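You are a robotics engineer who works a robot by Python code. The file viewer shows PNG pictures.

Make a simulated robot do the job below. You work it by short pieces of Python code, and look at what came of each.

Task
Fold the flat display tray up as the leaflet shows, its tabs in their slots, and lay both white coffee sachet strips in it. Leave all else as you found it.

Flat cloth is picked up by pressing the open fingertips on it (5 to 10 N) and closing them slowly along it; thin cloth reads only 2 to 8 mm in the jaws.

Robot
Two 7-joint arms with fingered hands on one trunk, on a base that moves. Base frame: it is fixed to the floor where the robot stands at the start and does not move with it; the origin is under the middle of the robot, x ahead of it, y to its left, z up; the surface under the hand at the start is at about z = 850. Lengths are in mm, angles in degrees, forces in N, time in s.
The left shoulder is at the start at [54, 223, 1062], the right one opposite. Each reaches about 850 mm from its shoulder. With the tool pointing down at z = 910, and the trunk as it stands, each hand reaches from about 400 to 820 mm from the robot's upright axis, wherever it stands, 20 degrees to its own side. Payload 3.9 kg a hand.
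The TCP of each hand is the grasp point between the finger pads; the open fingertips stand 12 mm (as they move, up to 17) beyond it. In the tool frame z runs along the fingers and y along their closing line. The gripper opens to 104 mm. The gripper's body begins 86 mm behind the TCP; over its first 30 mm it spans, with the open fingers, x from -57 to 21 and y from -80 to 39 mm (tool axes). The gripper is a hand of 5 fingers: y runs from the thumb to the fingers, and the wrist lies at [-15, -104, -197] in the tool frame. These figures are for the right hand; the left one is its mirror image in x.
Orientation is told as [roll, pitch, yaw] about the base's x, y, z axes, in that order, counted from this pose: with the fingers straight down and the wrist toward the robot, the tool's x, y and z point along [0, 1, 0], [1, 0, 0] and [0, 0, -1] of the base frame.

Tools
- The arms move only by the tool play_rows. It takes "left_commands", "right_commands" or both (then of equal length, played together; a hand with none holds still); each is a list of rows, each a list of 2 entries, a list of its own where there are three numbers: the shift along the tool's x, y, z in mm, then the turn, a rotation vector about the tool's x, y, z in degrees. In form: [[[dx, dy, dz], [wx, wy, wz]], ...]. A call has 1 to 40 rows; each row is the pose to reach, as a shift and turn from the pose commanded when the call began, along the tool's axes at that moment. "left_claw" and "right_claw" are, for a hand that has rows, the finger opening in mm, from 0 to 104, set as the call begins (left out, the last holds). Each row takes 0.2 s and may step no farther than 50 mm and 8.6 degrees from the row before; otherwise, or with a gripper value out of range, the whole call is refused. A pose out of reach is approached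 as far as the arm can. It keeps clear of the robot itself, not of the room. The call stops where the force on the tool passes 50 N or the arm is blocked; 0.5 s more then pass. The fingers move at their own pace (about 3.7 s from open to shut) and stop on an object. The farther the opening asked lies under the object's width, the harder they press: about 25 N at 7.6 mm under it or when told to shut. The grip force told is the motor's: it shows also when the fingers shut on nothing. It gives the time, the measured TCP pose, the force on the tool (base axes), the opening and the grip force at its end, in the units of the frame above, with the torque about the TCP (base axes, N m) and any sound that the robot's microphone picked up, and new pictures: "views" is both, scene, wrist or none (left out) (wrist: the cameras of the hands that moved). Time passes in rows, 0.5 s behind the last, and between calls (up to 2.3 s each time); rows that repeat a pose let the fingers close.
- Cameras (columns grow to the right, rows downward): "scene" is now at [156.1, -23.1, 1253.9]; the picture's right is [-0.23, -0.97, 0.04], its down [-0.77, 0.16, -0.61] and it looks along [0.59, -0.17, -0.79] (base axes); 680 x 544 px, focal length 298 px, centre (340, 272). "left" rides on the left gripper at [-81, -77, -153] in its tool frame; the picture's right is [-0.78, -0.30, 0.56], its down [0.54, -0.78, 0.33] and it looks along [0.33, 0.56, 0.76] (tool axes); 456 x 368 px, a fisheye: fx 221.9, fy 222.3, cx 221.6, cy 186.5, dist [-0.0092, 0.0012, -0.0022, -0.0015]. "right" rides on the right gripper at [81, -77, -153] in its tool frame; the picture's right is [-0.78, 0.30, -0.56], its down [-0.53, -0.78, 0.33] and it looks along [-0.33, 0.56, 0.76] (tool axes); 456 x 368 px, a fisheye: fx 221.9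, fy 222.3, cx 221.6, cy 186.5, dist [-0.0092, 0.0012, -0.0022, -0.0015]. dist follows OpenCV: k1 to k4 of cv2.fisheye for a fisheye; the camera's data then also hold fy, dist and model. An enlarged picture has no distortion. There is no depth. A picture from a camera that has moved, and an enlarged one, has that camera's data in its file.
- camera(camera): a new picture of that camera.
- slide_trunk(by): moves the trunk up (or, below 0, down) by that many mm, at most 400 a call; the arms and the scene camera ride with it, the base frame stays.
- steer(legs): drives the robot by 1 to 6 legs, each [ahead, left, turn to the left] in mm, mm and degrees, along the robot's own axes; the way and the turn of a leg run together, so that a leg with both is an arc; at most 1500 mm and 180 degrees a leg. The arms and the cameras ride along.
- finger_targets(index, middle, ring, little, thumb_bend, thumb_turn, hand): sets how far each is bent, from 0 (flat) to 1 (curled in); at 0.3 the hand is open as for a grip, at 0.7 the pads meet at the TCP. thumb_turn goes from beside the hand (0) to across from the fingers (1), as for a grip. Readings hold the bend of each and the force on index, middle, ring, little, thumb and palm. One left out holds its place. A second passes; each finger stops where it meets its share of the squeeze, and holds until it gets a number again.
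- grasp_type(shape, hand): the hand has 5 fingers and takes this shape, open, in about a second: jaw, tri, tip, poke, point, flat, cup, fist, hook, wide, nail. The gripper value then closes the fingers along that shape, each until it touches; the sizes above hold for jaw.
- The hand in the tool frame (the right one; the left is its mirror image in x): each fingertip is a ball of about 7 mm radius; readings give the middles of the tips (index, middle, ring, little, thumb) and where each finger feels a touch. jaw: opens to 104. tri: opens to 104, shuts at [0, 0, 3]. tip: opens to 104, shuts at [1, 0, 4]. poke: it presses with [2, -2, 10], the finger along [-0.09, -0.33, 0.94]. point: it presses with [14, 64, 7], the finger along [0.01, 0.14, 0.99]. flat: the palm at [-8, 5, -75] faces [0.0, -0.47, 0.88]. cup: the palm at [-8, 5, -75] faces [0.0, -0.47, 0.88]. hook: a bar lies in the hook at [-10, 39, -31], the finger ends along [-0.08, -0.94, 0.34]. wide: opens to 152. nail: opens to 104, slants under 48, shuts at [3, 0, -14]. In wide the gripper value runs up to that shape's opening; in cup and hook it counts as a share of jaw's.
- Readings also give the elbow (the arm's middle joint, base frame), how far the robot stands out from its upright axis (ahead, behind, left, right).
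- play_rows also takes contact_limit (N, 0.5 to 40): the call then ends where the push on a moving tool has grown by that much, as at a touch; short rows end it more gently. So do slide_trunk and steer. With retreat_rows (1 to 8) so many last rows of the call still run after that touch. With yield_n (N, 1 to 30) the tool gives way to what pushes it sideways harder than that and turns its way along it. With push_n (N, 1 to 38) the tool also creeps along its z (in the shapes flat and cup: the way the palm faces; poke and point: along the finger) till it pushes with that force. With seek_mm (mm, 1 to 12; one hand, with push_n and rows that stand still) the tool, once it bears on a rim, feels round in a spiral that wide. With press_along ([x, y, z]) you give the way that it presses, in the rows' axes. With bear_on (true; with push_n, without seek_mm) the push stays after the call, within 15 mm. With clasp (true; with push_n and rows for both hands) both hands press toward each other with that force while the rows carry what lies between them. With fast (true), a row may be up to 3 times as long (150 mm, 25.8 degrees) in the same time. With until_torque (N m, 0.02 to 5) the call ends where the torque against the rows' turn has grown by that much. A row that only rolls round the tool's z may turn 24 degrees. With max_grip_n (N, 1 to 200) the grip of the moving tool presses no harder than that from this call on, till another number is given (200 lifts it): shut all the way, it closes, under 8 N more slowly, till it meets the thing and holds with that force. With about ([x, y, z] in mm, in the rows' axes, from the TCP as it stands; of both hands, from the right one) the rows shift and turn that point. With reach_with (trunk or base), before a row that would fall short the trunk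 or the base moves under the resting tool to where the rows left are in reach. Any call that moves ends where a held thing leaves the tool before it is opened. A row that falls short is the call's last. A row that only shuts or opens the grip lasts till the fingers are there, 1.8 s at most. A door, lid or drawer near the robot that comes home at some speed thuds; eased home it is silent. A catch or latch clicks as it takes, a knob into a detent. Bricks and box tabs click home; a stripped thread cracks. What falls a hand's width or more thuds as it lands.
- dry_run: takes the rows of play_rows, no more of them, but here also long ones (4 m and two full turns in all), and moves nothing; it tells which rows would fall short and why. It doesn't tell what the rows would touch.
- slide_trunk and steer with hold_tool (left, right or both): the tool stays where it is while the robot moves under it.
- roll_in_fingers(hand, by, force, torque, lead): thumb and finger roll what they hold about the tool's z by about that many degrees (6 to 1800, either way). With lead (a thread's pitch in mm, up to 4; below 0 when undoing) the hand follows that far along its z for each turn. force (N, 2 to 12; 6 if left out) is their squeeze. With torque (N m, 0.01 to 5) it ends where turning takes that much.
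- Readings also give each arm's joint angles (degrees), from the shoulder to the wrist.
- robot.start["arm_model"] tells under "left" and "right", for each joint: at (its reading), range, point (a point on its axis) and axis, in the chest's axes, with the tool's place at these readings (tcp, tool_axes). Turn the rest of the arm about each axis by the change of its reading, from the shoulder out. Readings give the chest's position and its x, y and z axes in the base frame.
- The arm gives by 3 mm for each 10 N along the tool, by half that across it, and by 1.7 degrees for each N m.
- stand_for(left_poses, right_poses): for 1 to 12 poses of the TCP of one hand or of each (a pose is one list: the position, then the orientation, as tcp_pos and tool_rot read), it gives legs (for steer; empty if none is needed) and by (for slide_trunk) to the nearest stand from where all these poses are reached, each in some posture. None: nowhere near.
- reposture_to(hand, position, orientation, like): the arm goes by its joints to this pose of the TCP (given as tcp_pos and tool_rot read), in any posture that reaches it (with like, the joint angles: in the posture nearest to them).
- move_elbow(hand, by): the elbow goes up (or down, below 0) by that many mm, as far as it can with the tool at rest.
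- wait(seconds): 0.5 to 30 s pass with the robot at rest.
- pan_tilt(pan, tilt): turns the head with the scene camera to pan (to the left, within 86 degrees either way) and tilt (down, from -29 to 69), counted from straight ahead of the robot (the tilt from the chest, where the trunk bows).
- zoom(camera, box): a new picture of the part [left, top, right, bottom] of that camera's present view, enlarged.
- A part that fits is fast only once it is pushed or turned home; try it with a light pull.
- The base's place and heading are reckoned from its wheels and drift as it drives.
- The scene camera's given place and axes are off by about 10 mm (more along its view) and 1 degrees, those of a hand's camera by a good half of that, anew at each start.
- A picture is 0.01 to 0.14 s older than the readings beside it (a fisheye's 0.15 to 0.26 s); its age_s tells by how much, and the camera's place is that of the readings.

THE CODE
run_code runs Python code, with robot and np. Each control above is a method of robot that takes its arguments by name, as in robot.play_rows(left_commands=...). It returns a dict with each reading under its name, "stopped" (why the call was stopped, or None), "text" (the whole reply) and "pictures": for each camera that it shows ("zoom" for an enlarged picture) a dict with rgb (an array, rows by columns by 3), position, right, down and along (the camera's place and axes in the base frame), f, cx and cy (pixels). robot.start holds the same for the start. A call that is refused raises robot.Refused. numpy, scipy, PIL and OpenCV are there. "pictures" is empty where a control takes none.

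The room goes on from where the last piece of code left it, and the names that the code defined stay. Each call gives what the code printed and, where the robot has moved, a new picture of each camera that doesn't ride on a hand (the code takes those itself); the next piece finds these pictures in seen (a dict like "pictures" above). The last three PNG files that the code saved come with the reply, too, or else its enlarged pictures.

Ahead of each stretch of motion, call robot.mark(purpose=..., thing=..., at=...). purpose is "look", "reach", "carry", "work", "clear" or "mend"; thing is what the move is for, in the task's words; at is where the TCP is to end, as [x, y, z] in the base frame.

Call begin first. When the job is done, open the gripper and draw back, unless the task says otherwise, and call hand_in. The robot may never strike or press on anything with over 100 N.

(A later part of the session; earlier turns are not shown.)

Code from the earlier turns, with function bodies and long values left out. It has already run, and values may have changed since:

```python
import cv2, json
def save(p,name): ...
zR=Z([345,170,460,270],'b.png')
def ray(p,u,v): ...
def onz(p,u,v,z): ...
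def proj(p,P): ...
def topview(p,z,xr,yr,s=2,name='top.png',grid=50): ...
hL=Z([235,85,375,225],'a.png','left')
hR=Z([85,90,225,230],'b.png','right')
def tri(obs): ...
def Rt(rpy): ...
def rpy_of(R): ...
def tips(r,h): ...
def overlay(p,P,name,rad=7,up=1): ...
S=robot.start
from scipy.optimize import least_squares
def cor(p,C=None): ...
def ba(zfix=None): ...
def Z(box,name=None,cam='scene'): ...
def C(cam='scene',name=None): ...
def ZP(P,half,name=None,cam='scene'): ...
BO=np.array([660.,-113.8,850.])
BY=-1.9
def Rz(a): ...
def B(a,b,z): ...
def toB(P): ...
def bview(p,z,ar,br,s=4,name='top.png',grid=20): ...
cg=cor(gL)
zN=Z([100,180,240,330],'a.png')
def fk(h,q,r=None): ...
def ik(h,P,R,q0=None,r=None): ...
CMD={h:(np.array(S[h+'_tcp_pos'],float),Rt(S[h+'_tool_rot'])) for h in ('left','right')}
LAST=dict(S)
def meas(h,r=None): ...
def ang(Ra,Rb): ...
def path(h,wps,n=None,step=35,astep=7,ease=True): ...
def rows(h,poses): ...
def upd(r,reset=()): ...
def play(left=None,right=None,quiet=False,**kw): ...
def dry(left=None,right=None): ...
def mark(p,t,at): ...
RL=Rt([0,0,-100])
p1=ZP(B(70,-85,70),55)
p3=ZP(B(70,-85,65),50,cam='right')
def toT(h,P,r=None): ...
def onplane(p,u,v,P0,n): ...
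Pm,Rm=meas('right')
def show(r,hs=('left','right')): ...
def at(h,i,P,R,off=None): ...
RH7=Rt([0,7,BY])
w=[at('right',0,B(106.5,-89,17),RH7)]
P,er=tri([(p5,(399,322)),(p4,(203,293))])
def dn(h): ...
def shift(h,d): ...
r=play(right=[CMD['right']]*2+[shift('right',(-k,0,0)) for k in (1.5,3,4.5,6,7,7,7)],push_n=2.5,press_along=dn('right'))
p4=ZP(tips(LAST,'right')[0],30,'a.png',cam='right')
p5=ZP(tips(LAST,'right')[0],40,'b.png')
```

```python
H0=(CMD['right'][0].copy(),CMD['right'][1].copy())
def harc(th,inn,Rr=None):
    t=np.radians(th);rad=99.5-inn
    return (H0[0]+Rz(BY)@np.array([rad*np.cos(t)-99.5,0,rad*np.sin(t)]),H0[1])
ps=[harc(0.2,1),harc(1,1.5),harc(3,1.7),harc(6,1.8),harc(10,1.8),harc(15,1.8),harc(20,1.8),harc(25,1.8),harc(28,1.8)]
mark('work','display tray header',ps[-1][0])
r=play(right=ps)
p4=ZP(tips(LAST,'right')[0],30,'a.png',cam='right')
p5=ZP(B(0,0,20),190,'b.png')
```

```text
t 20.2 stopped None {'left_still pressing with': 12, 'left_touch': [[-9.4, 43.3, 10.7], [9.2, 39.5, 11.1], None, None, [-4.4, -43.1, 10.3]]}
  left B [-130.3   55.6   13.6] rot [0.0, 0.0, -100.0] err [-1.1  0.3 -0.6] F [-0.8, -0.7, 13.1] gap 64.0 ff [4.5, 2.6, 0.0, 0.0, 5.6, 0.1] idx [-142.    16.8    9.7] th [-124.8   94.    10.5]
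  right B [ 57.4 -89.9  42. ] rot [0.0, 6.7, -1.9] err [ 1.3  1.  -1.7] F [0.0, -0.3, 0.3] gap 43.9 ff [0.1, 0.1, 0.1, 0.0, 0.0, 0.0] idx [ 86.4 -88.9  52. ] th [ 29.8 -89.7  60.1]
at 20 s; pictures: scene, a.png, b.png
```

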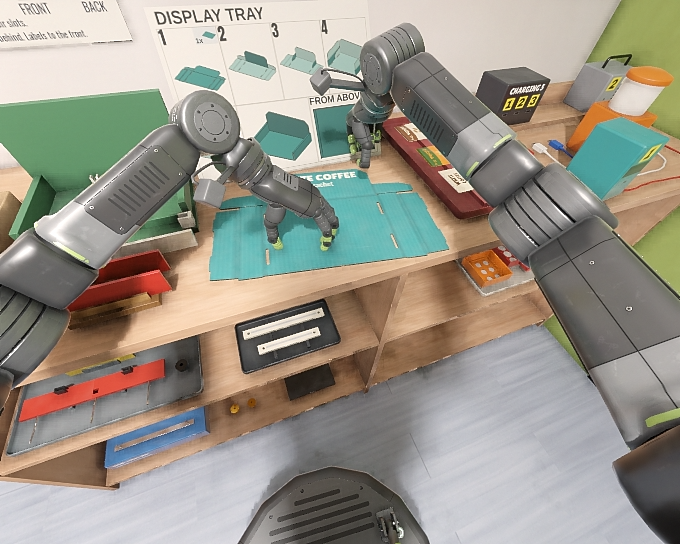

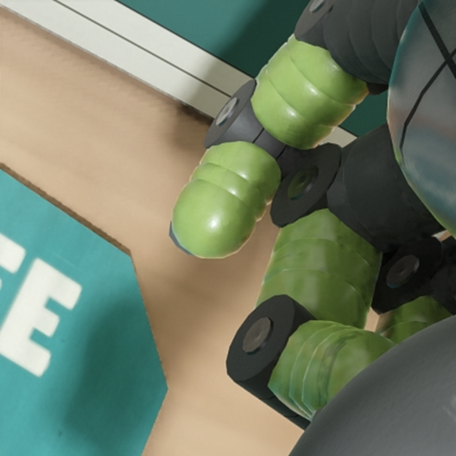

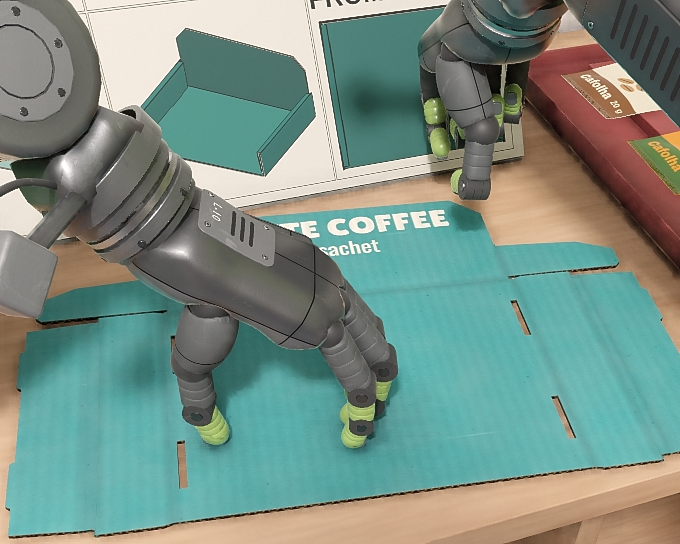

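```python
p6=ZP(B(60,-130,0),55,'a.png')
p7=ZP(B(-100,-140,0),100)
bview(p7,2.8,(-200,60),(-230,-80),4,'b.png')
p8=ZP(B(-100,140,0),110)
bview(p8,2.8,(-200,60),(80,260),4,'c.png')
print(toB(onz(p4,131,256,852.8)),toB(onz(p4,167,387,852.8)))
```

```text
[ 95.4 -98.3   2.8] [  74.9 -117.8    2.8]
at 20 s; pictures: a.png, b.png, c.png
```

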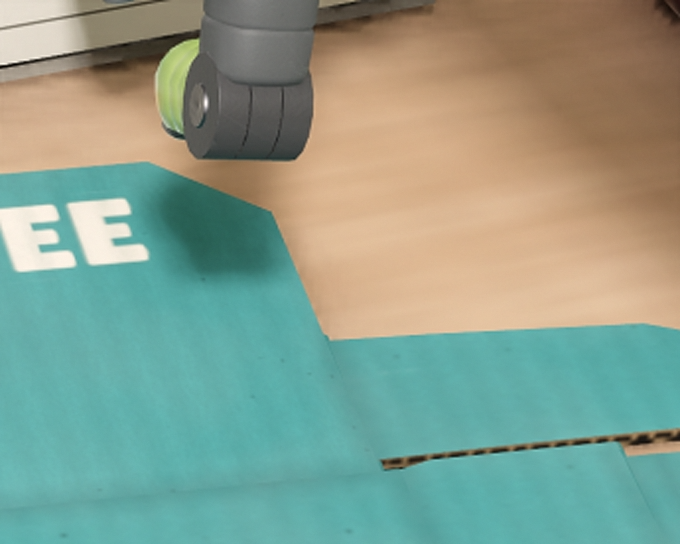

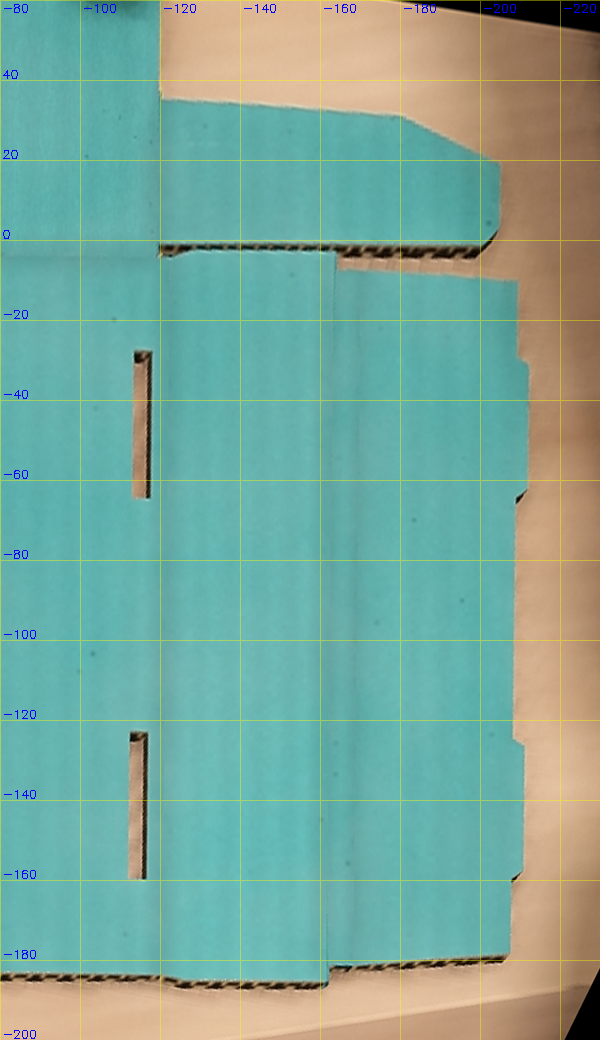

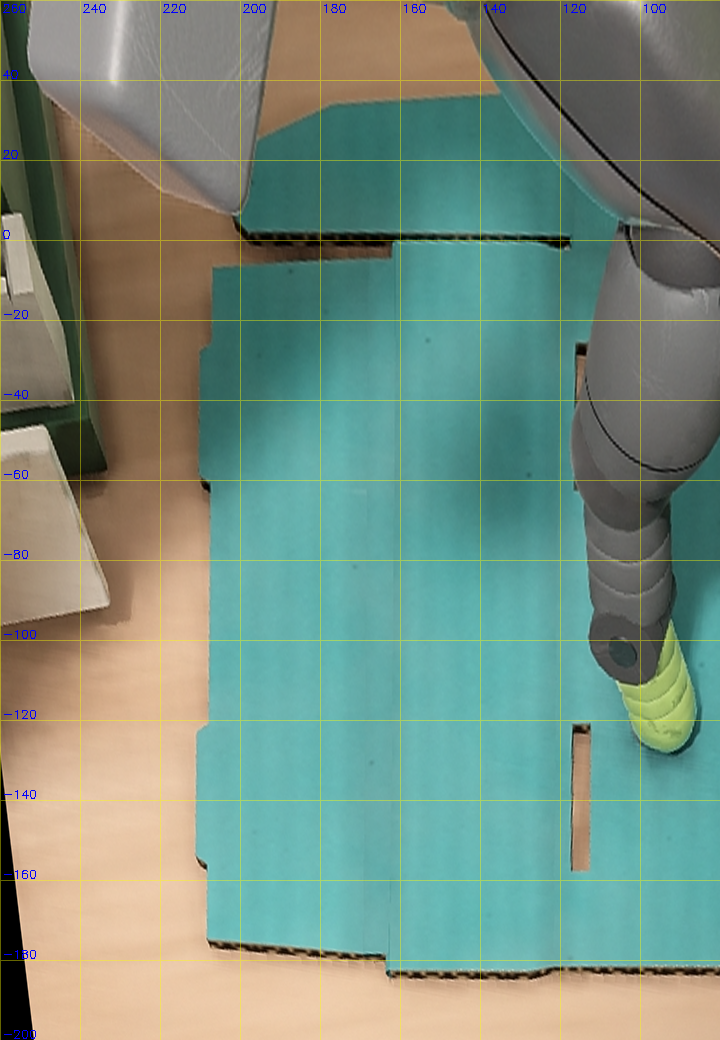

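```python
cz=cor(zR);cl=cor(hL);cr=cor(hR)
E=[onz(cz,230,543,850),onz(cz,679,434,850),onz(zN,679,449,850),onz(zN,310,543,850)]
print(np.array(E),toB(np.array(E)))
k=np.polyfit([e[1] for e in E],[e[0] for e in E],1);TY=-np.degrees(np.arctan(k[0]));print(k,TY)
def toTab(P): return np.array(P)@Rz(TY)
print('edge',toTab(np.array(E)))
print('edge r',toTab(onz(cr,0,305,850)),toTab(onz(cr,275,455,850)))
P,er=tri([(cg,(276,247.5)),(zN,(300,324))]);print('red2',toTab(P),er)
P,er=tri([(cg,(305,300)),(zN,(311,452))]);print('stand',toTab(P),er)
print('white',toTab([573.4,119.4,893]),'tray rim',toTab(onz(cz,625,225,868)),toTab(onz(cz,420,0,868)),toTab(onz(cz,640,265,850)))
pp=Z([120,160,600,400]);topview(pp,850,(350,700),(-500,250),1.5,'a.png')
ZP(B(-200,-150,0),60,'b.png')
```

```text
[[ 455.  -180.6  850. ]
 [ 467.8 -343.3  850. ]
 [ 429.8   20.1  850. ]
 [ 417.1  163.8  850. ]] [[-202.7  -73.6    0. ]
 [-184.5 -235.7    0. ]
 [-234.5  126.2    0. ]
 [-252.   269.4    0. ]]
[ -0.1 433.6] 5.897893669084249
edge [[ 434.  -226.4  850. ]
 [ 430.  -389.5  850. ]
 [ 429.6  -24.2  850. ]
 [ 431.7  120.1  850. ]]
edge r [ 441.6 -237.2  850. ] [ 424.8 -374.4  850. ]
red2 [495.  102.3 905.5] [0.22470907657362735, 0.22470907657364064]
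stand [478.5 121.9 847.2] [0.4441815960085189, 0.4441815960084941]
white [582.6  59.8 893. ] tray rim [ 511.4 -414.7  868. ] [ 660.4 -413.4  868. ] [ 507.2 -425.4  850. ]
at 20 s; pictures: a.png, b.png
```

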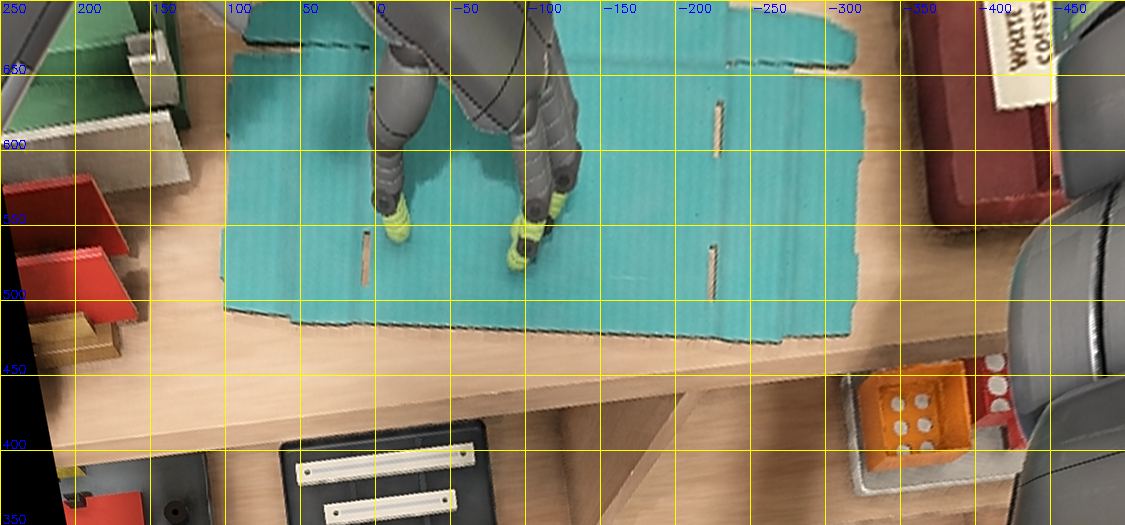

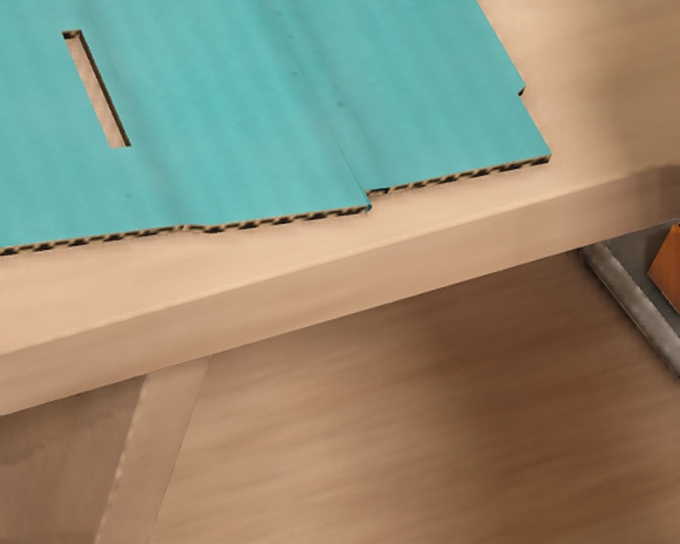

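```python
pe=ZP(B(-200,-150,0),60)
pf=ZP(B(-230,120,0),70,'a.png')
def edge_pts(p,cols):
    g=cv2.GaussianBlur(p['rgb'].astype(float).mean(2),(0,0),2);out=[]
    for c in cols:
        rr=[r for r in range(5,g.shape[0]-5) if abs((onz(p,c,r,850)@Rz(7))[0]-428)<9]
        if not rr: continue
        r=max(rr,key=lambda r:g[r-2,c]-g[r+2,c]);out.append(onz(p,c,r,850))
    return out
E=np.array(edge_pts(pe,range(20,500,80))+edge_pts(pf,range(20,680,80)))
k=np.polyfit(E[:,1],E[:,0],1);TY=-np.degrees(np.arctan(k[0]));print(TY);print(toTab(E)[:,:2].T)
UE=toTab(E)[:,0].mean()
print('white',toTab([573.4,119.4,893]),'tray rim',toTab(onz(cz,625,225,868)),toTab(onz(cz,420,0,868)),'BO',toTab(BO))
P,er=tri([(cz,(640,222)),(cr,(404,356))]);print(toTab(P),er)
```

```text
7.980930960607612
[[ 419.9  419.3  419.   418.7  430.3  431.1  425.1  424.9  424.3  424.   423.4  423.1  422.8  423.   422.4]
 [-244.4 -262.7 -281.4 -300.5 -327.3 -348.1   31.5   13.    -5.8  -25.1  -44.7  -64.7  -85.2 -106.4 -127.7]]
white [584.4  38.6 893. ] tray rim [ 496. -433.  868.] [ 644.9 -437.1  868. ] BO [ 637.8 -204.3  850. ]
[ 484.9 -432.8  875.3] [4.083969593739486, 4.083969593739331]
at 20 s; pictures: a.png
```

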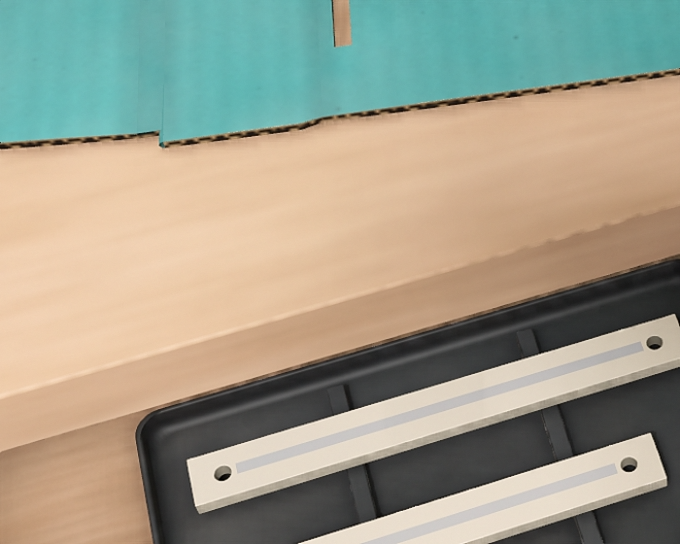

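```python
E2=np.delete(E,[4,5],0);k=np.polyfit(E2[:,1],E2[:,0],1);TY=-np.degrees(np.arctan(k[0]));UE=toTab(E2)[:,0].mean();print(TY,UE)
BOc=B(-1.0,-1.3,0);BYc=BY-0.5
BOn=Rz(TY)@np.array([UE-40+181.5,-195,850])
Q=Rz(TY-BYc);P0,Rr=meas('left');CMD['left']=(P0,Rr)
tgt=(BOn+Q@(P0-BOc),Q@Rr)
print(tgt[0],ik('left',*tgt))
BO,BY=BOn,TY
for yw in (-35,-50): print(ik('left',B(-137,56,14),Rt([0,-10,yw])))
mark('work','display tray (slide it to the counter edge)',tgt[0])
r=play(left=[CMD['left']]*2+path('left',[tgt],step=10),push_n=5)
p7=ZP(B(-50,0,0),200,'a.png')
bview(p7,2.8,(-200,120),(-230,240),2,'b.png')
```

```text
6.880573800908434 424.4442126352898
[449.7 -86.  863.6] (array([ 77.5,  13.2, -62.8,  93.7,  81. , -76.8, -18.3]), np.float64(0.0024949975451021202))
(array([ 55.9,   5.2, -53.4, 117.9,  22. , -95.6,  35.4]), np.float64(0.006046347487952721))
(array([ 57.7,   9.9, -51.4, 115.9,  36.3, -86.3,  23.1]), np.float64(0.005639804425547861))
t 23.2 stopped None {'left_touch': [None, [9.2, 43.1, 12.2], None, None, None]}
  left B [-129.3   56.7   12.1] rot [-0.1, 0.0, -90.7] err [0. 0. 0.] F [-0.1, -0.4, 0.8] gap 69.9 ff [0.0, 1.2, 0.0, 0.0, 0.1, 0.0] idx [-140.9   16.5    8.5] th [-123.7   99.5    9.7]
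  right B [118.8 -95.   41.7] rot [0.0, 6.7, -1.9] err [ 1.5  0.7 -2. ] F [-0.3, -0.3, 0.2] gap 43.9 ff [0.1, 0.0, 0.0, 0.0, 0.0, 0.0] idx [147.6 -98.5  51.7] th [ 91.6 -90.6  59.8]
at 23 s; pictures: scene, a.png, b.png
```

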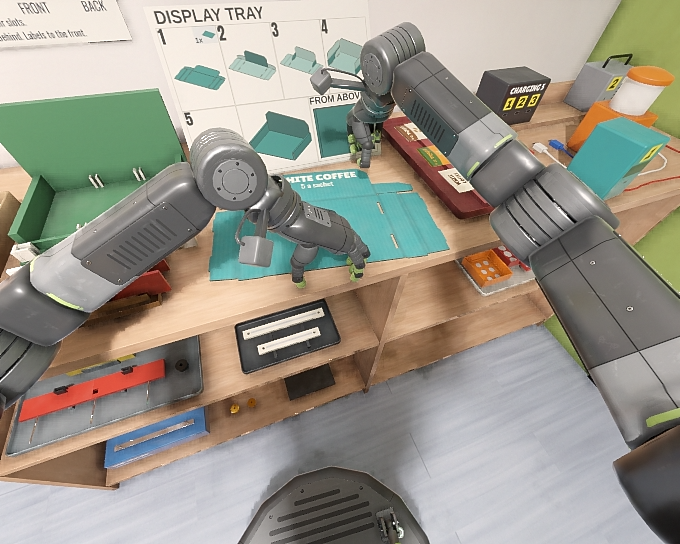

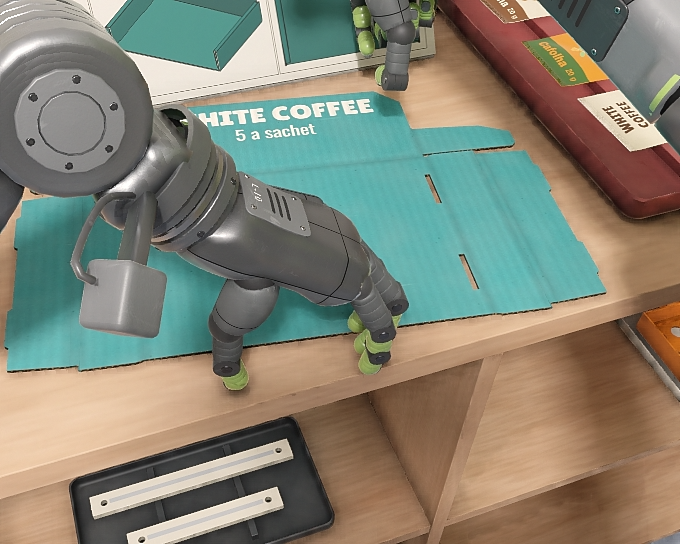

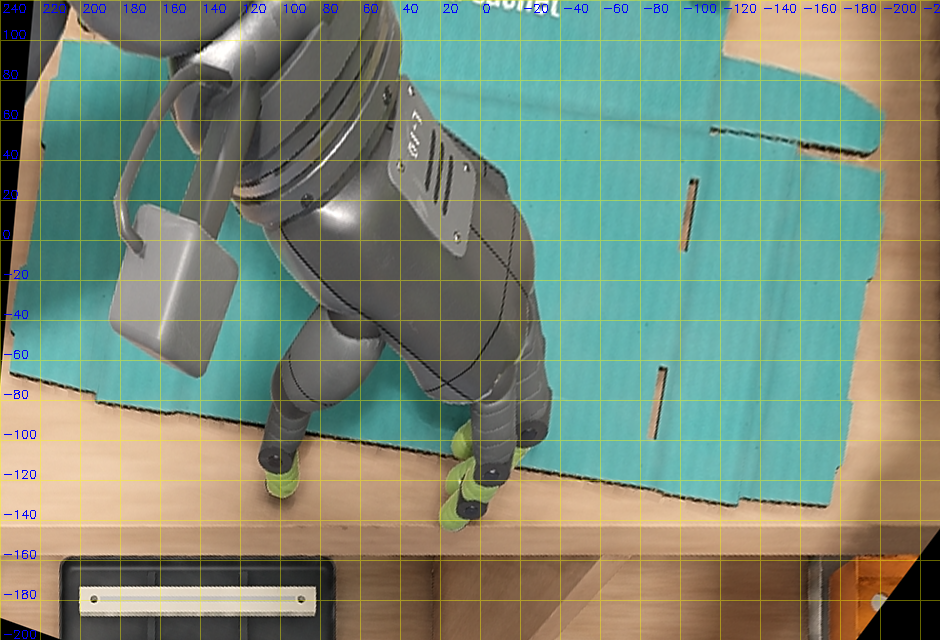

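```python
BO,BY=BOc,BYc
RLw=Rt([0,0,BY-72])
w=[(CMD['left'][0]+[10,0,16],Rt([0,0,-88])),(B(-146,33,30),RLw)]
mark('mend','display tray',w[-1][0])
r=play(left=path('left',w,step=22),left_claw=104)
r=upd(robot.grasp_type(shape='wide',hand='left'));print(r['left_fingertips'],r['left_finger_gap']);print(toB(tips(r,'left')))
p7=ZP(B(-50,0,0),200,'a.png')
bview(p7,2.8,(-200,120),(-230,240),2,'b.png')
p8=ZP(B(-140,33,50),130,'c.png',cam='left')
```

```text
t 24.7 stopped None {}
  left B [-147.1   34.4   30.4] rot [0.2, 0.0, -74.6] err [-1.1  1.5  0.4] F [-0.9, -0.3, 0.6] gap 101.0 ff [0.0, 0.0, 0.0, 0.0, 0.0, 0.1] idx [-135.4  -22.    27.4] th [-164.6   91.9   28.2]
  right B [ 59.4 -88.4  41.5] rot [0.0, 6.7, -1.9] err [ 1.5  0.7 -2.2] F [1.2, 0.5, 0.2] gap 43.9 ff [0.0, 0.1, 0.0, 0.0, 0.0, 0.0] idx [ 88.4 -87.2  51.5] th [ 31.8 -88.5  59.6]
[[-6.6, 82.1, -13.6], [11.0, 82.2, -12.7], [27.9, 82.5, -16.1], [44.5, 75.4, -34.0], [-0.9, -82.4, -14.9]] 151.1
[[-128.4  -46.3   43.9]
 [-111.6  -41.    43. ]
 [ -95.4  -36.2   46.5]
 [ -81.8  -24.4   64.5]
 [-173.   112.1   45.2]]
at 26 s; pictures: scene, a.png, b.png, c.png
```

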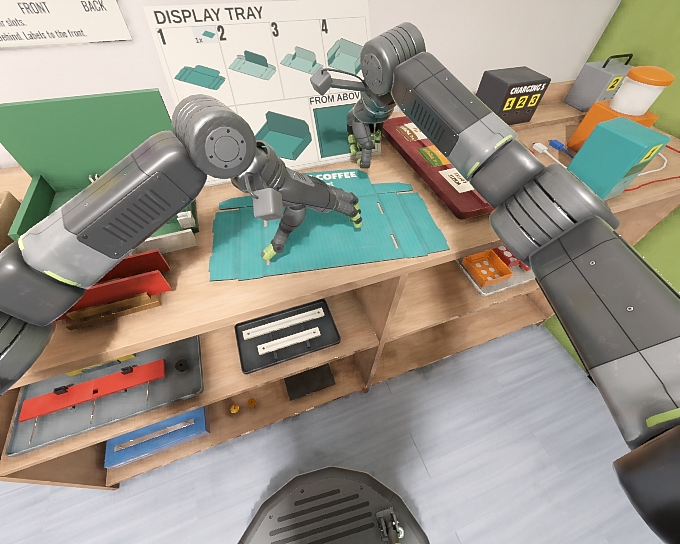

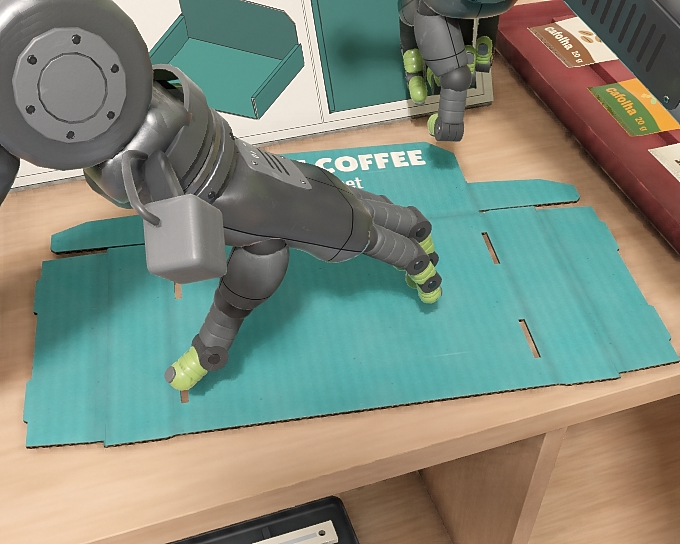

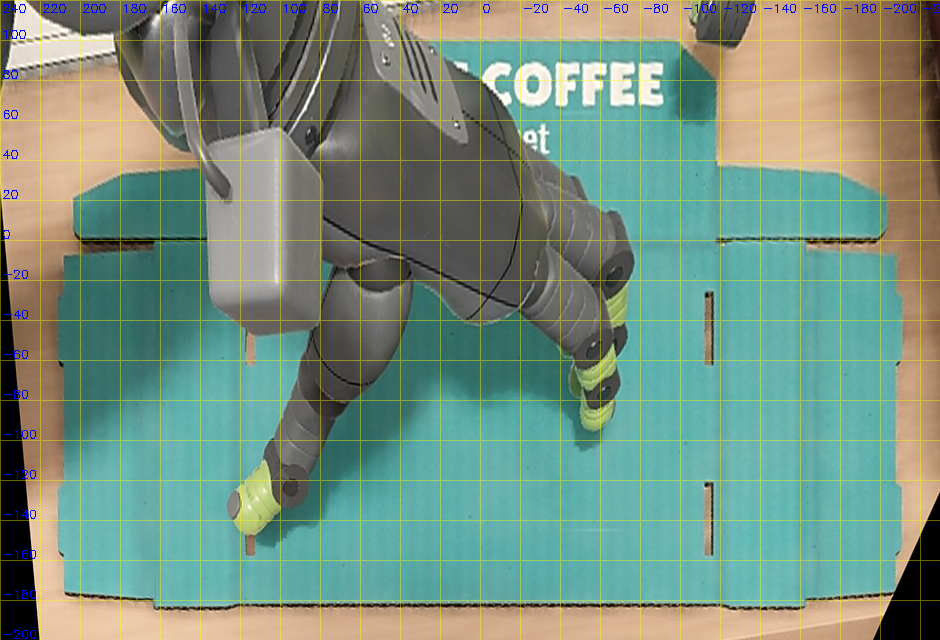

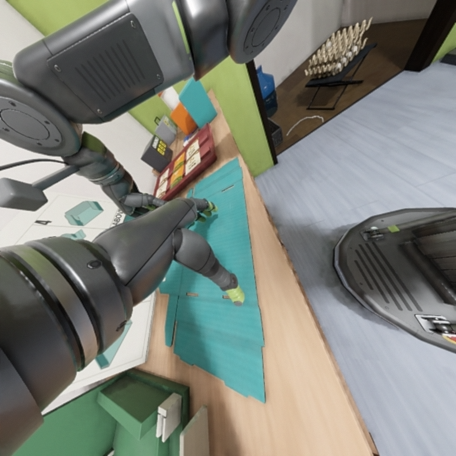

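```python
mark('work','display tray (slide it to the counter edge)',B(-142,25,-3))
r=play(left=path('left',[(B(-142,25,2),RLw)],step=15),quiet=True)
r=play(left=[CMD['left']]*6,push_n=7)
CMD0=CMD['left']
P0,Rr=meas('left')
Q=Rz(TY-BYc);tgt=(BOn+Q@(P0-BOc),Q@Rr)
ps=path('left',[tgt],step=9)
mark('work','display tray (slide it to the counter edge)',tgt[0])
r=play(left=ps[:4],push_n=7)
p7=ZP(B(-50,0,0),200,'a.png')
bview(p7,2.8,(-240,120),(-230,240),2,'b.png')
```

```text
t 28.0 stopped None {'left_mean force': [-0.09, 0.7, 3.18], 'left_touch': [None, [9.1, 88.3, -7.0], None, None, [0.0, -83.5, -9.4]], 'right_mean force': [-0.11, 0.08, -0.08]}
  left B [-141.2   24.6   -5.8] rot [0.3, -0.6, -74.5] err [0. 0. 0.] F [-0.6, 1.2, 6.4] gap 151.5 ff [0.0, 4.8, 0.0, 0.0, 2.0, 0.0] idx [-122.4  -55.5    8.6] th [-167.8  104.1    8.6]
  right B [ 59.3 -87.8  40.9] rot [-0.1, 6.8, -1.9] err [ 1.4  1.3 -2.8] F [0.3, 0.3, 0.3] gap 43.9 ff [0.1, 0.0, 0.0, 0.1, 0.1, 0.1] idx [ 88.2 -86.6  50.8] th [ 31.7 -87.8  59.1]
t 29.4 stopped None {'left_touch': [None, [8.7, 89.5, -7.1], None, None, [-0.1, -84.0, -8.9]]}
  left B [-167.1   14.2   -5.4] rot [0.6, -0.7, -71.0] err [0. 0. 0.] F [2.0, 0.9, 8.6] gap 151.4 ff [0.0, 5.2, 0.0, 0.0, 2.8, 0.0] idx [-143.5  -64.6    9.1] th [-198.6   91.9    8.9]
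  right B [ 59.6 -88.1  40.8] rot [-0.1, 6.8, -1.9] err [ 1.7  1.  -2.9] F [0.9, -0.6, 1.4] gap 43.9 ff [0.1, 0.1, 0.1, 0.1, 0.0, 0.1] idx [ 88.6 -86.8  50.7] th [ 32.  -88.1  59. ]
at 29 s; pictures: scene, a.png, b.png
```

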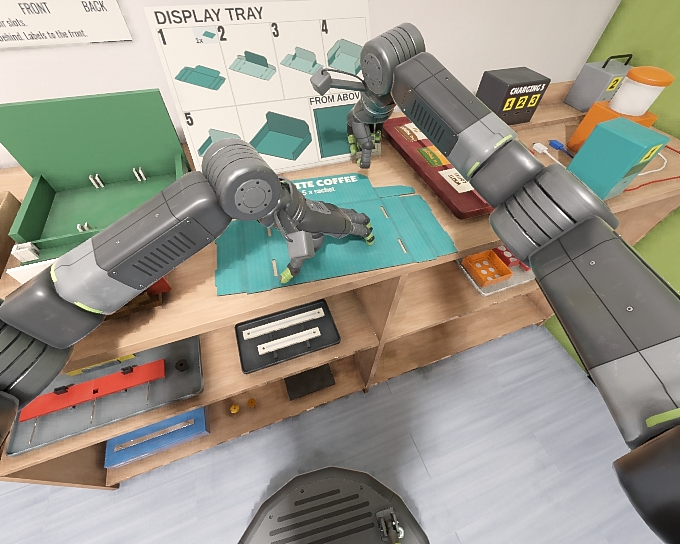

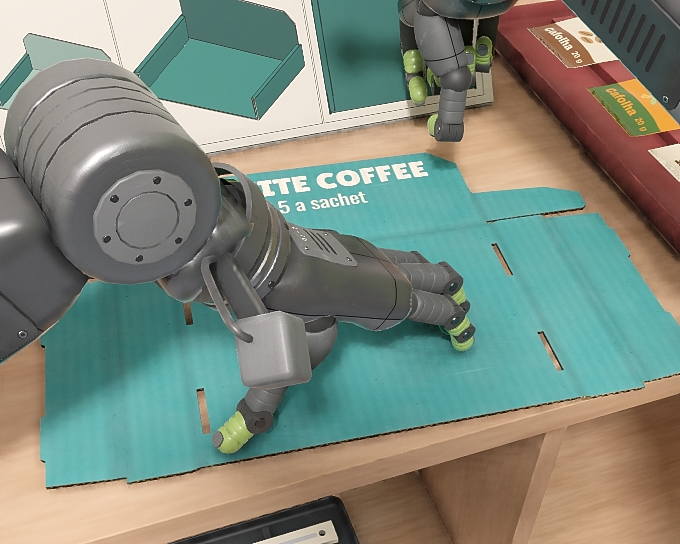

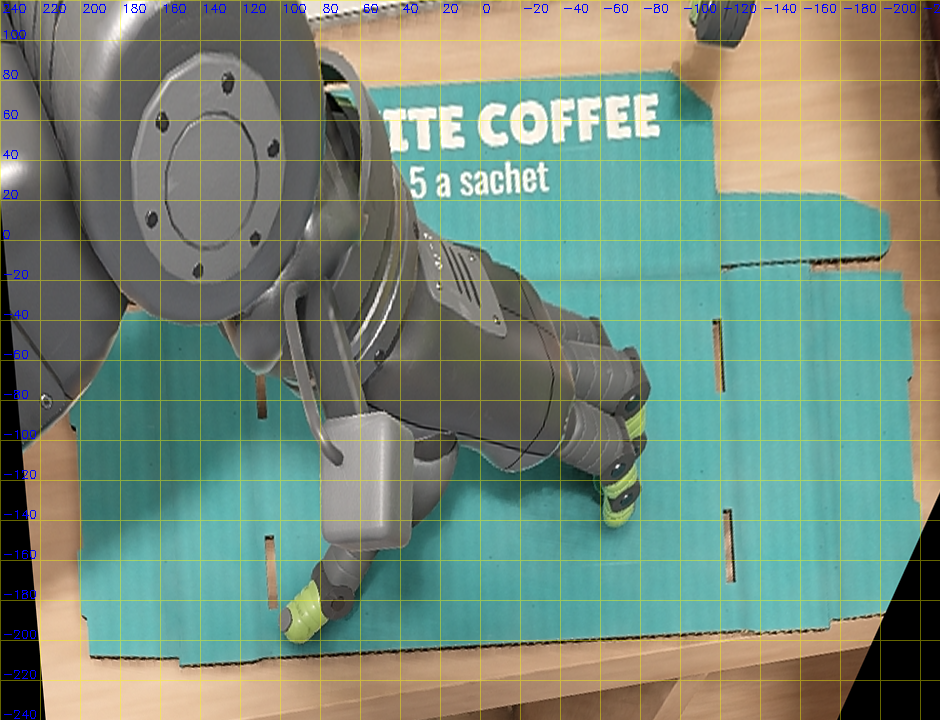

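```python
r=play(left=path('left',[(np.r_[tgt[0][:2]+[-2,-1],CMD['left'][0][2]],tgt[1])],step=10),push_n=6)
BO,BY=BOn,TY
show(r)
p7=ZP(B(-50,0,0),200,'a.png')
bview(p7,2.8,(-200,120),(-230,240),2,'b.png')
p8=ZP(B(-90,-150,0),110);bview(p8,2.8,(-200,60),(-230,-80),4,'c.png')
```

```text
t 31.3 stopped None {'left_touch': [None, [8.7, 87.8, -5.2], None, None, None]}
  left B [-218.2  -14.5   -5. ] rot [0.3, -0.9, -64.9] err [0. 0. 0.] F [1.9, 1.3, 6.0] gap 151.4 ff [0.0, 6.0, 0.0, 0.0, 0.1, 0.1] idx [-186.4  -90.2    9.9] th [-257.2   59.2    8.4]
  right B [ 59.6 -88.   40.9] rot [-0.1, 6.8, -1.9] err [ 1.7  1.1 -2.8] F [0.9, -0.2, 0.2] gap 43.9 ff [0.0, 0.1, 0.0, 0.1, 0.1, 0.0] idx [ 88.6 -86.7  50.8] th [ 32.  -88.   59.1]
t 31.3 stopped None {'left_touch': [None, [8.7, 87.8, -5.2], None, None, None]}
  left B [-143.2   22.7   -5. ] rot [0.3, -0.9, -64.9] err [0. 0. 0.] F [1.9, 1.3, 6.0] gap 151.4 ff [0.0, 6.0, 0.0, 0.0, 0.1, 0.1] idx [-124.   -57.1    9.9] th [-169.8  101.7    8.4]
  right B [119.1 -94.7  40.9] rot [-0.1, 6.8, -1.9] err [ 1.7  1.1 -2.8] F [0.9, -0.2, 0.2] gap 43.9 ff [0.0, 0.1, 0.0, 0.1, 0.1, 0.0] idx [147.9 -98.1  50.8] th [ 91.9 -90.2  59.1]
at 31 s; pictures: scene, a.png, b.png, c.png
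```

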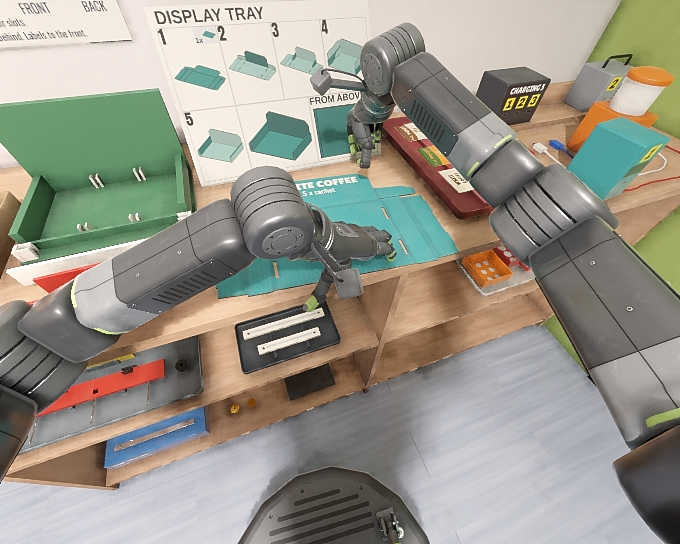

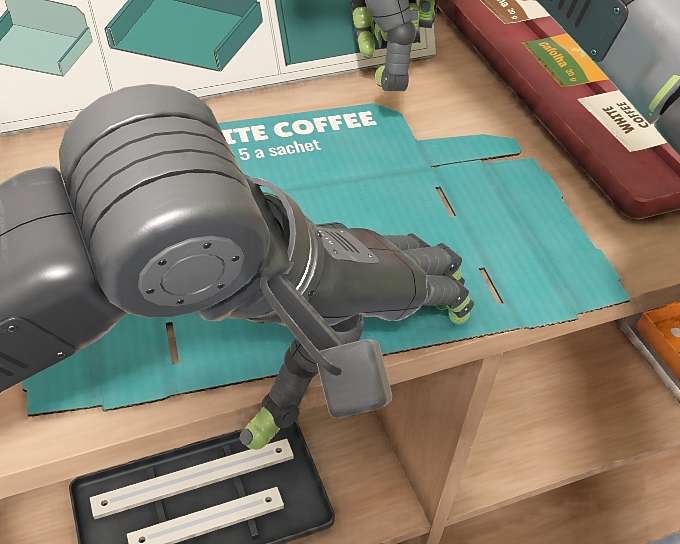

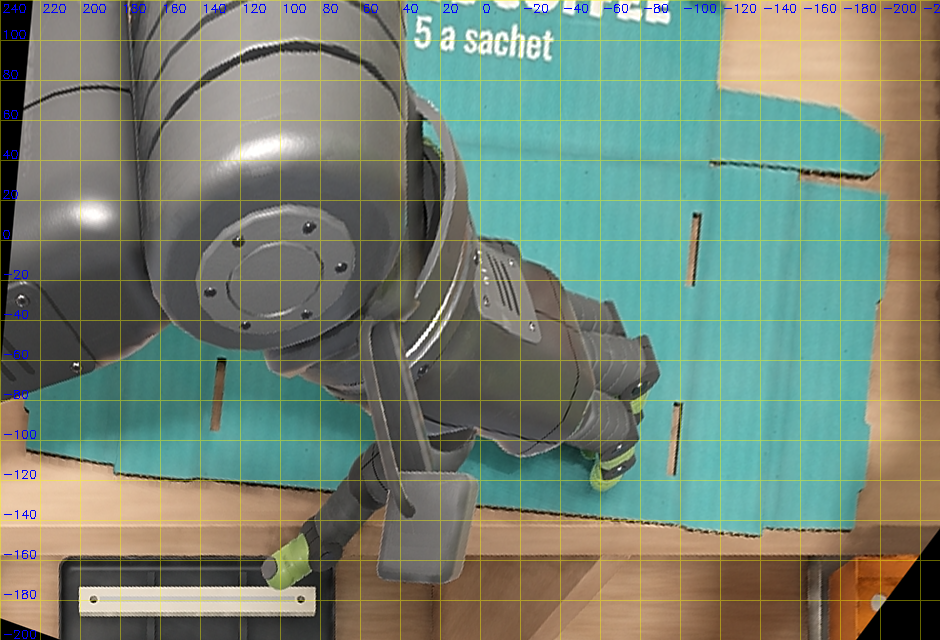

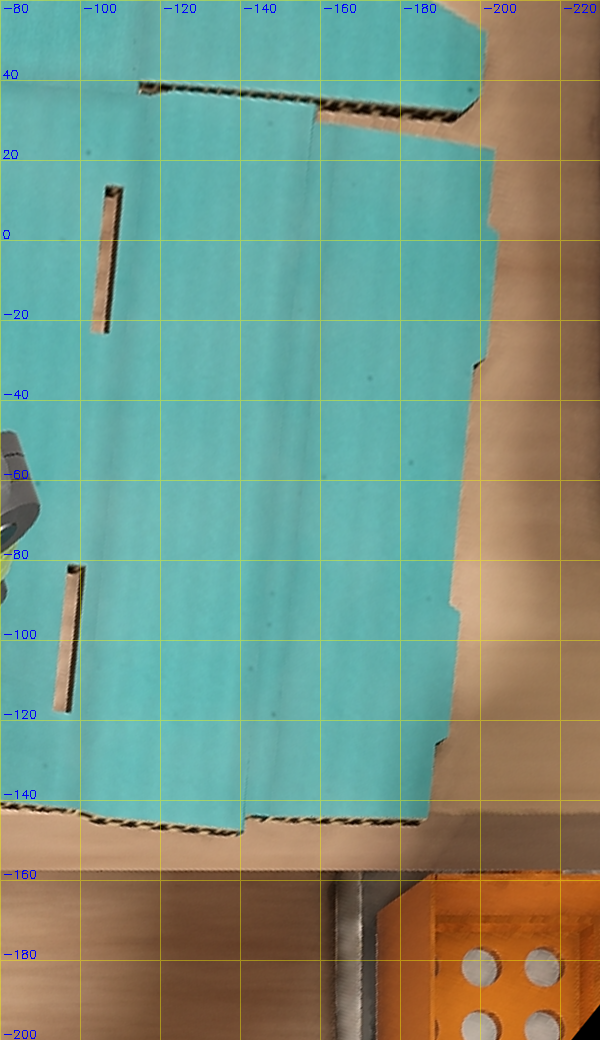

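```python
def play(left=None,right=None,quiet=False,**kw):
    a={};Rs={}
    for h,ps in (('left',left),('right',right)):
        if ps is not None: a[h+'_commands']=rows(h,ps);Rs[h]=CMD[h][1]
    r=robot.play_rows(**a,**kw);LAST.update(r)
    for h,ps in (('left',left),('right',right)):
        if ps is None: continue
        P,R=np.array(ps[-1][0],float),ps[-1][1];m=meas(h)
        if r['stopped'] or 'yield_n' in kw: CMD[h]=m
        elif 'push_n' in kw:
            d=Rs[h]@np.array(kw.get('press_along',[0,0,1.]));d/=np.linalg.norm(d)
            CMD[h]=(P+d*((m[0]-P)@d-0.25*np.array(r[h+'_wrist_force'])@d),R)
        elif np.linalg.norm(m[0]-P)>10: print('SHORT',h,m[0]-P);CMD[h]=m
        else: CMD[h]=(P,R)
    if not quiet: show(r)
    return r
def refit(model,seenB):
    global BO,BY
    M=np.array(model,float);Sn=np.array(seenB,float)
    f=lambda x:(M@Rz(x[2])[:2,:2].T+x[:2]-Sn).ravel()
    s=least_squares(f,[0,0,0]);print('refit',s.x,np.abs(s.fun).max())
    BO=B(s.x[0],s.x[1],0);BY=BY+s.x[2]
refit([(-25.5,-116.8),(-157.5,-116.8),(-176,208),(-157.5,117)],[(13.25,-110.75),(-118.25,-97.75),(-105,227),(-95,135)])
print(LAST['left_bend'])
RLw=Rt([0,0,BY-77])
w=[shift('left',(3,2,12)),at('left',4,B(-166,98,30),RLw)]
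mark('mend','display tray',w[-1][0])
r=play(left=path('left',w,step=20))
r=upd(robot.finger_targets(index=.1,middle=.1,ring=.12,little=.12,hand='left'));print(r['left_fingertips'],r['left_bend']);print(toB(tips(r,'left')))
p7=ZP(B(-130,0,30),120,'a.png')
p8=ZP(tips(r,'left')[0],50,'c.png',cam='left')
```

```text
refit [50.   3.  -5.6] 0.2826758700475125
[0.14, 0.16, 0.13, 0.0, 0.0, 1.0]
t 32.6 stopped None {}
  left B [-146.2   16.1   12.7] rot [-0.4, 0.7, -76.4] err [ 0.6 -1.1 -2.6] F [1.0, -0.1, -1.4] gap 151.3 ff [0.1, 0.1, 0.0, 0.0, 0.0, 0.1] idx [-135.   -65.7   25.3] th [-164.3   97.    28.4]
  right B [ 78.4 -90.7  41. ] rot [-0.1, 6.8, -1.9] err [ 1.8  0.8 -2.7] F [-0.5, 0.0, 0.2] gap 43.9 ff [0.1, 0.0, 0.0, 0.1, 0.0, 0.1] idx [107.4 -91.3  50.9] th [ 50.9 -89.   59.2]
[[-9.0, 81.7, -12.0], [10.8, 83.8, -4.6], [30.2, 83.6, -12.0], [49.4, 70.1, -28.7], [-0.5, -83.1, -14.7]] [0.14, 0.16, 0.12, 0.12, 0.0, 1.0]
[[-137.6  -66.    23.6]
 [-117.9  -63.7   16. ]
 [ -98.9  -59.4   23.2]
 [ -82.9  -42.2   39.9]
 [-164.7   96.8   28.2]]
at 34 s; pictures: scene, a.png, c.png
```

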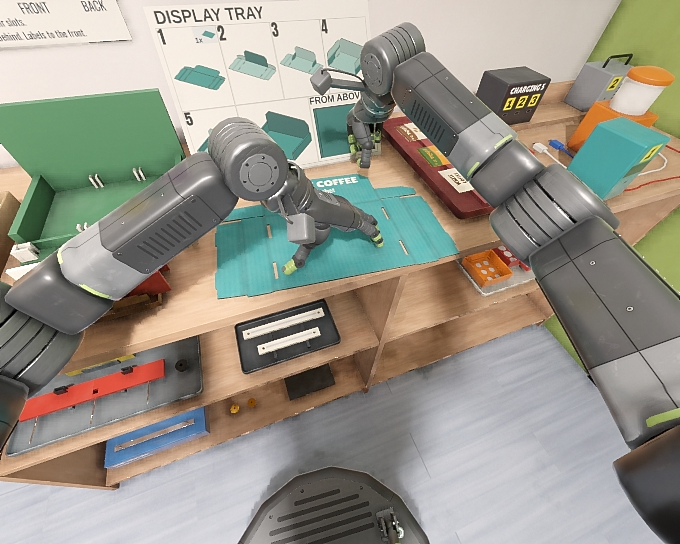

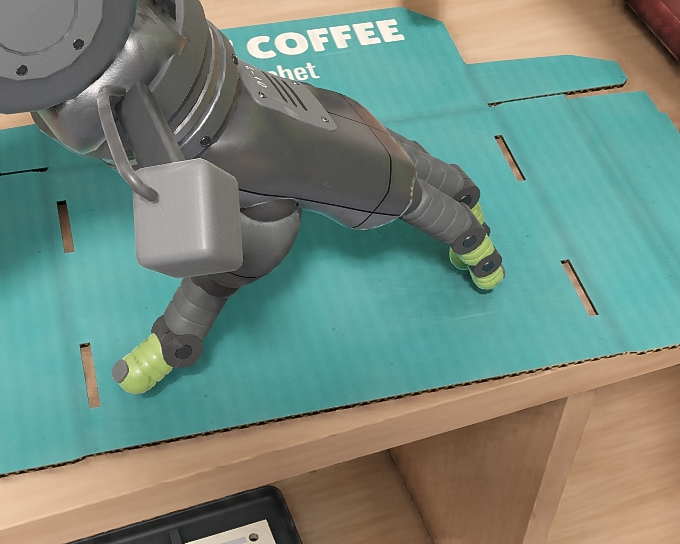

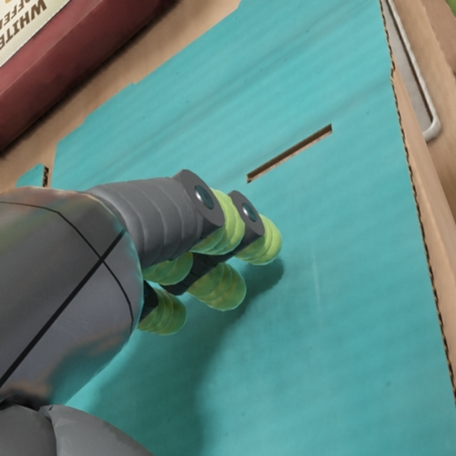

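```python
for n,a,b in [('DIP',(487,266),(252,216)),('PIP',(469,243),(203,196)),('ball',(488,276),(262,243))]:
    P,er=tri([(p7,a),(p8,b)]);Pm,Rm=meas('left')
    x=-16 if n!='ball' else -9
    print(n,toT('left',P),np.round(er,1),toT('left',onplane(p7,*a,Pm+Rm@[x,0,0],Rm[:,0])),toT('left',onplane(p8,*b,Pm+Rm@[x,0,0],Rm[:,0])))
p9=ZP(tips(LAST,'left')[1]+[0,10,10],40,'a.png');overlay(p9,tips(LAST,'left'),'a.png')
p10=ZP(tips(LAST,'left')[1]+[0,10,10],50,'b.png',cam='right');overlay(p10,tips(LAST,'left'),'b.png')
```

```text
DIP [-21.3  71.8 -27.3] [1. 1.] [-16.   75.9 -22.3] [-16.   86.1 -15.3]
PIP [-24.   57.5 -50.5] [0. 0.] [-16.   63.8 -41. ] [-16.   75.9 -38. ]
ball [-13.4  80.  -10.9] [0.7 0.7] [-9.  83.5 -6.4] [-9.  90.8 -1.1]
at 34 s; pictures: a.png, b.png
```

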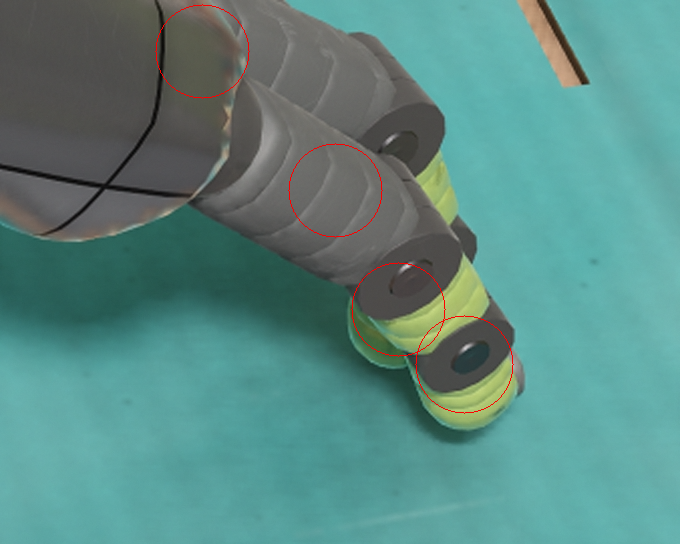

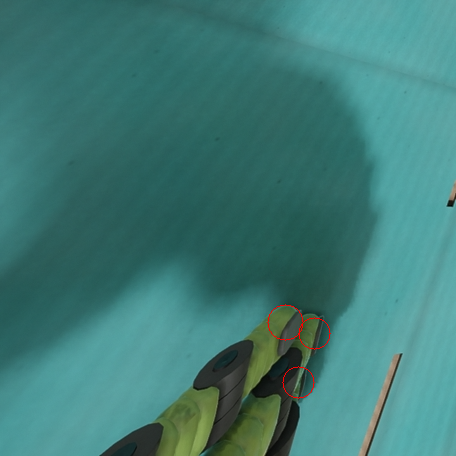

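```python
RLw=Rt([0,-4.4,BY-74])
w=[at('left',4,B(-165,99,11),RLw)]
mark('work','display tray (slide it to the counter edge)',w[-1][0])
r=play(left=path('left',w,step=10),quiet=True)
r=play(left=[CMD['left']]*3,push_n=5)
P0,Rr=CMD['left']
Q=Rz(TY-BY);tgt=(BOn+Q@(P0-BO)+[-1,0,0],Q@Rr)
if LAST['left_finger forces'][4]>0.8 and LAST['left_finger forces'][1]>0.8:
    mark('work','display tray (slide it to the counter edge)',tgt[0])
    r=play(left=path('left',[tgt],step=9),push_n=5)
    BO,BY=BOn,TY;show(r)
p7=ZP(B(-50,0,0),200,'a.png')
bview(p7,2.8,(-200,120),(-230,240),2,'b.png')
p8=ZP(B(-90,-150,0),110);bview(p8,2.8,(-200,60),(-230,-80),4,'c.png')
```

```text
t 35.7 stopped None {'left_mean force': [0.24, -0.09, 1.9], 'left_touch': [None, None, None, None, [-0.3, -84.2, -10.6]], 'right_mean force': [-0.25, 0.13, 0.03]}
  left B [-141.6   15.8   -1.3] rot [-0.4, -3.0, -73.3] err [-0.3 -2.3  1.1] F [-0.1, 0.0, 3.9] gap 155.4 ff [0.1, 0.2, 0.0, 0.0, 4.2, 0.1] idx [-127.3  -68.7   16.4] th [-163.4   97.1   10.4]
  right B [ 78.2 -90.8  40.9] rot [-0.1, 6.8, -1.8] err [ 1.6  0.7 -2.8] F [-0.5, 0.2, 0.4] gap 43.9 ff [0.1, 0.0, 0.1, 0.0, 0.1, 0.0] idx [107.2 -91.4  50.8] th [ 50.7 -89.1  59.1]
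at 36 s; pictures: scene, a.png, b.png, c.png
```

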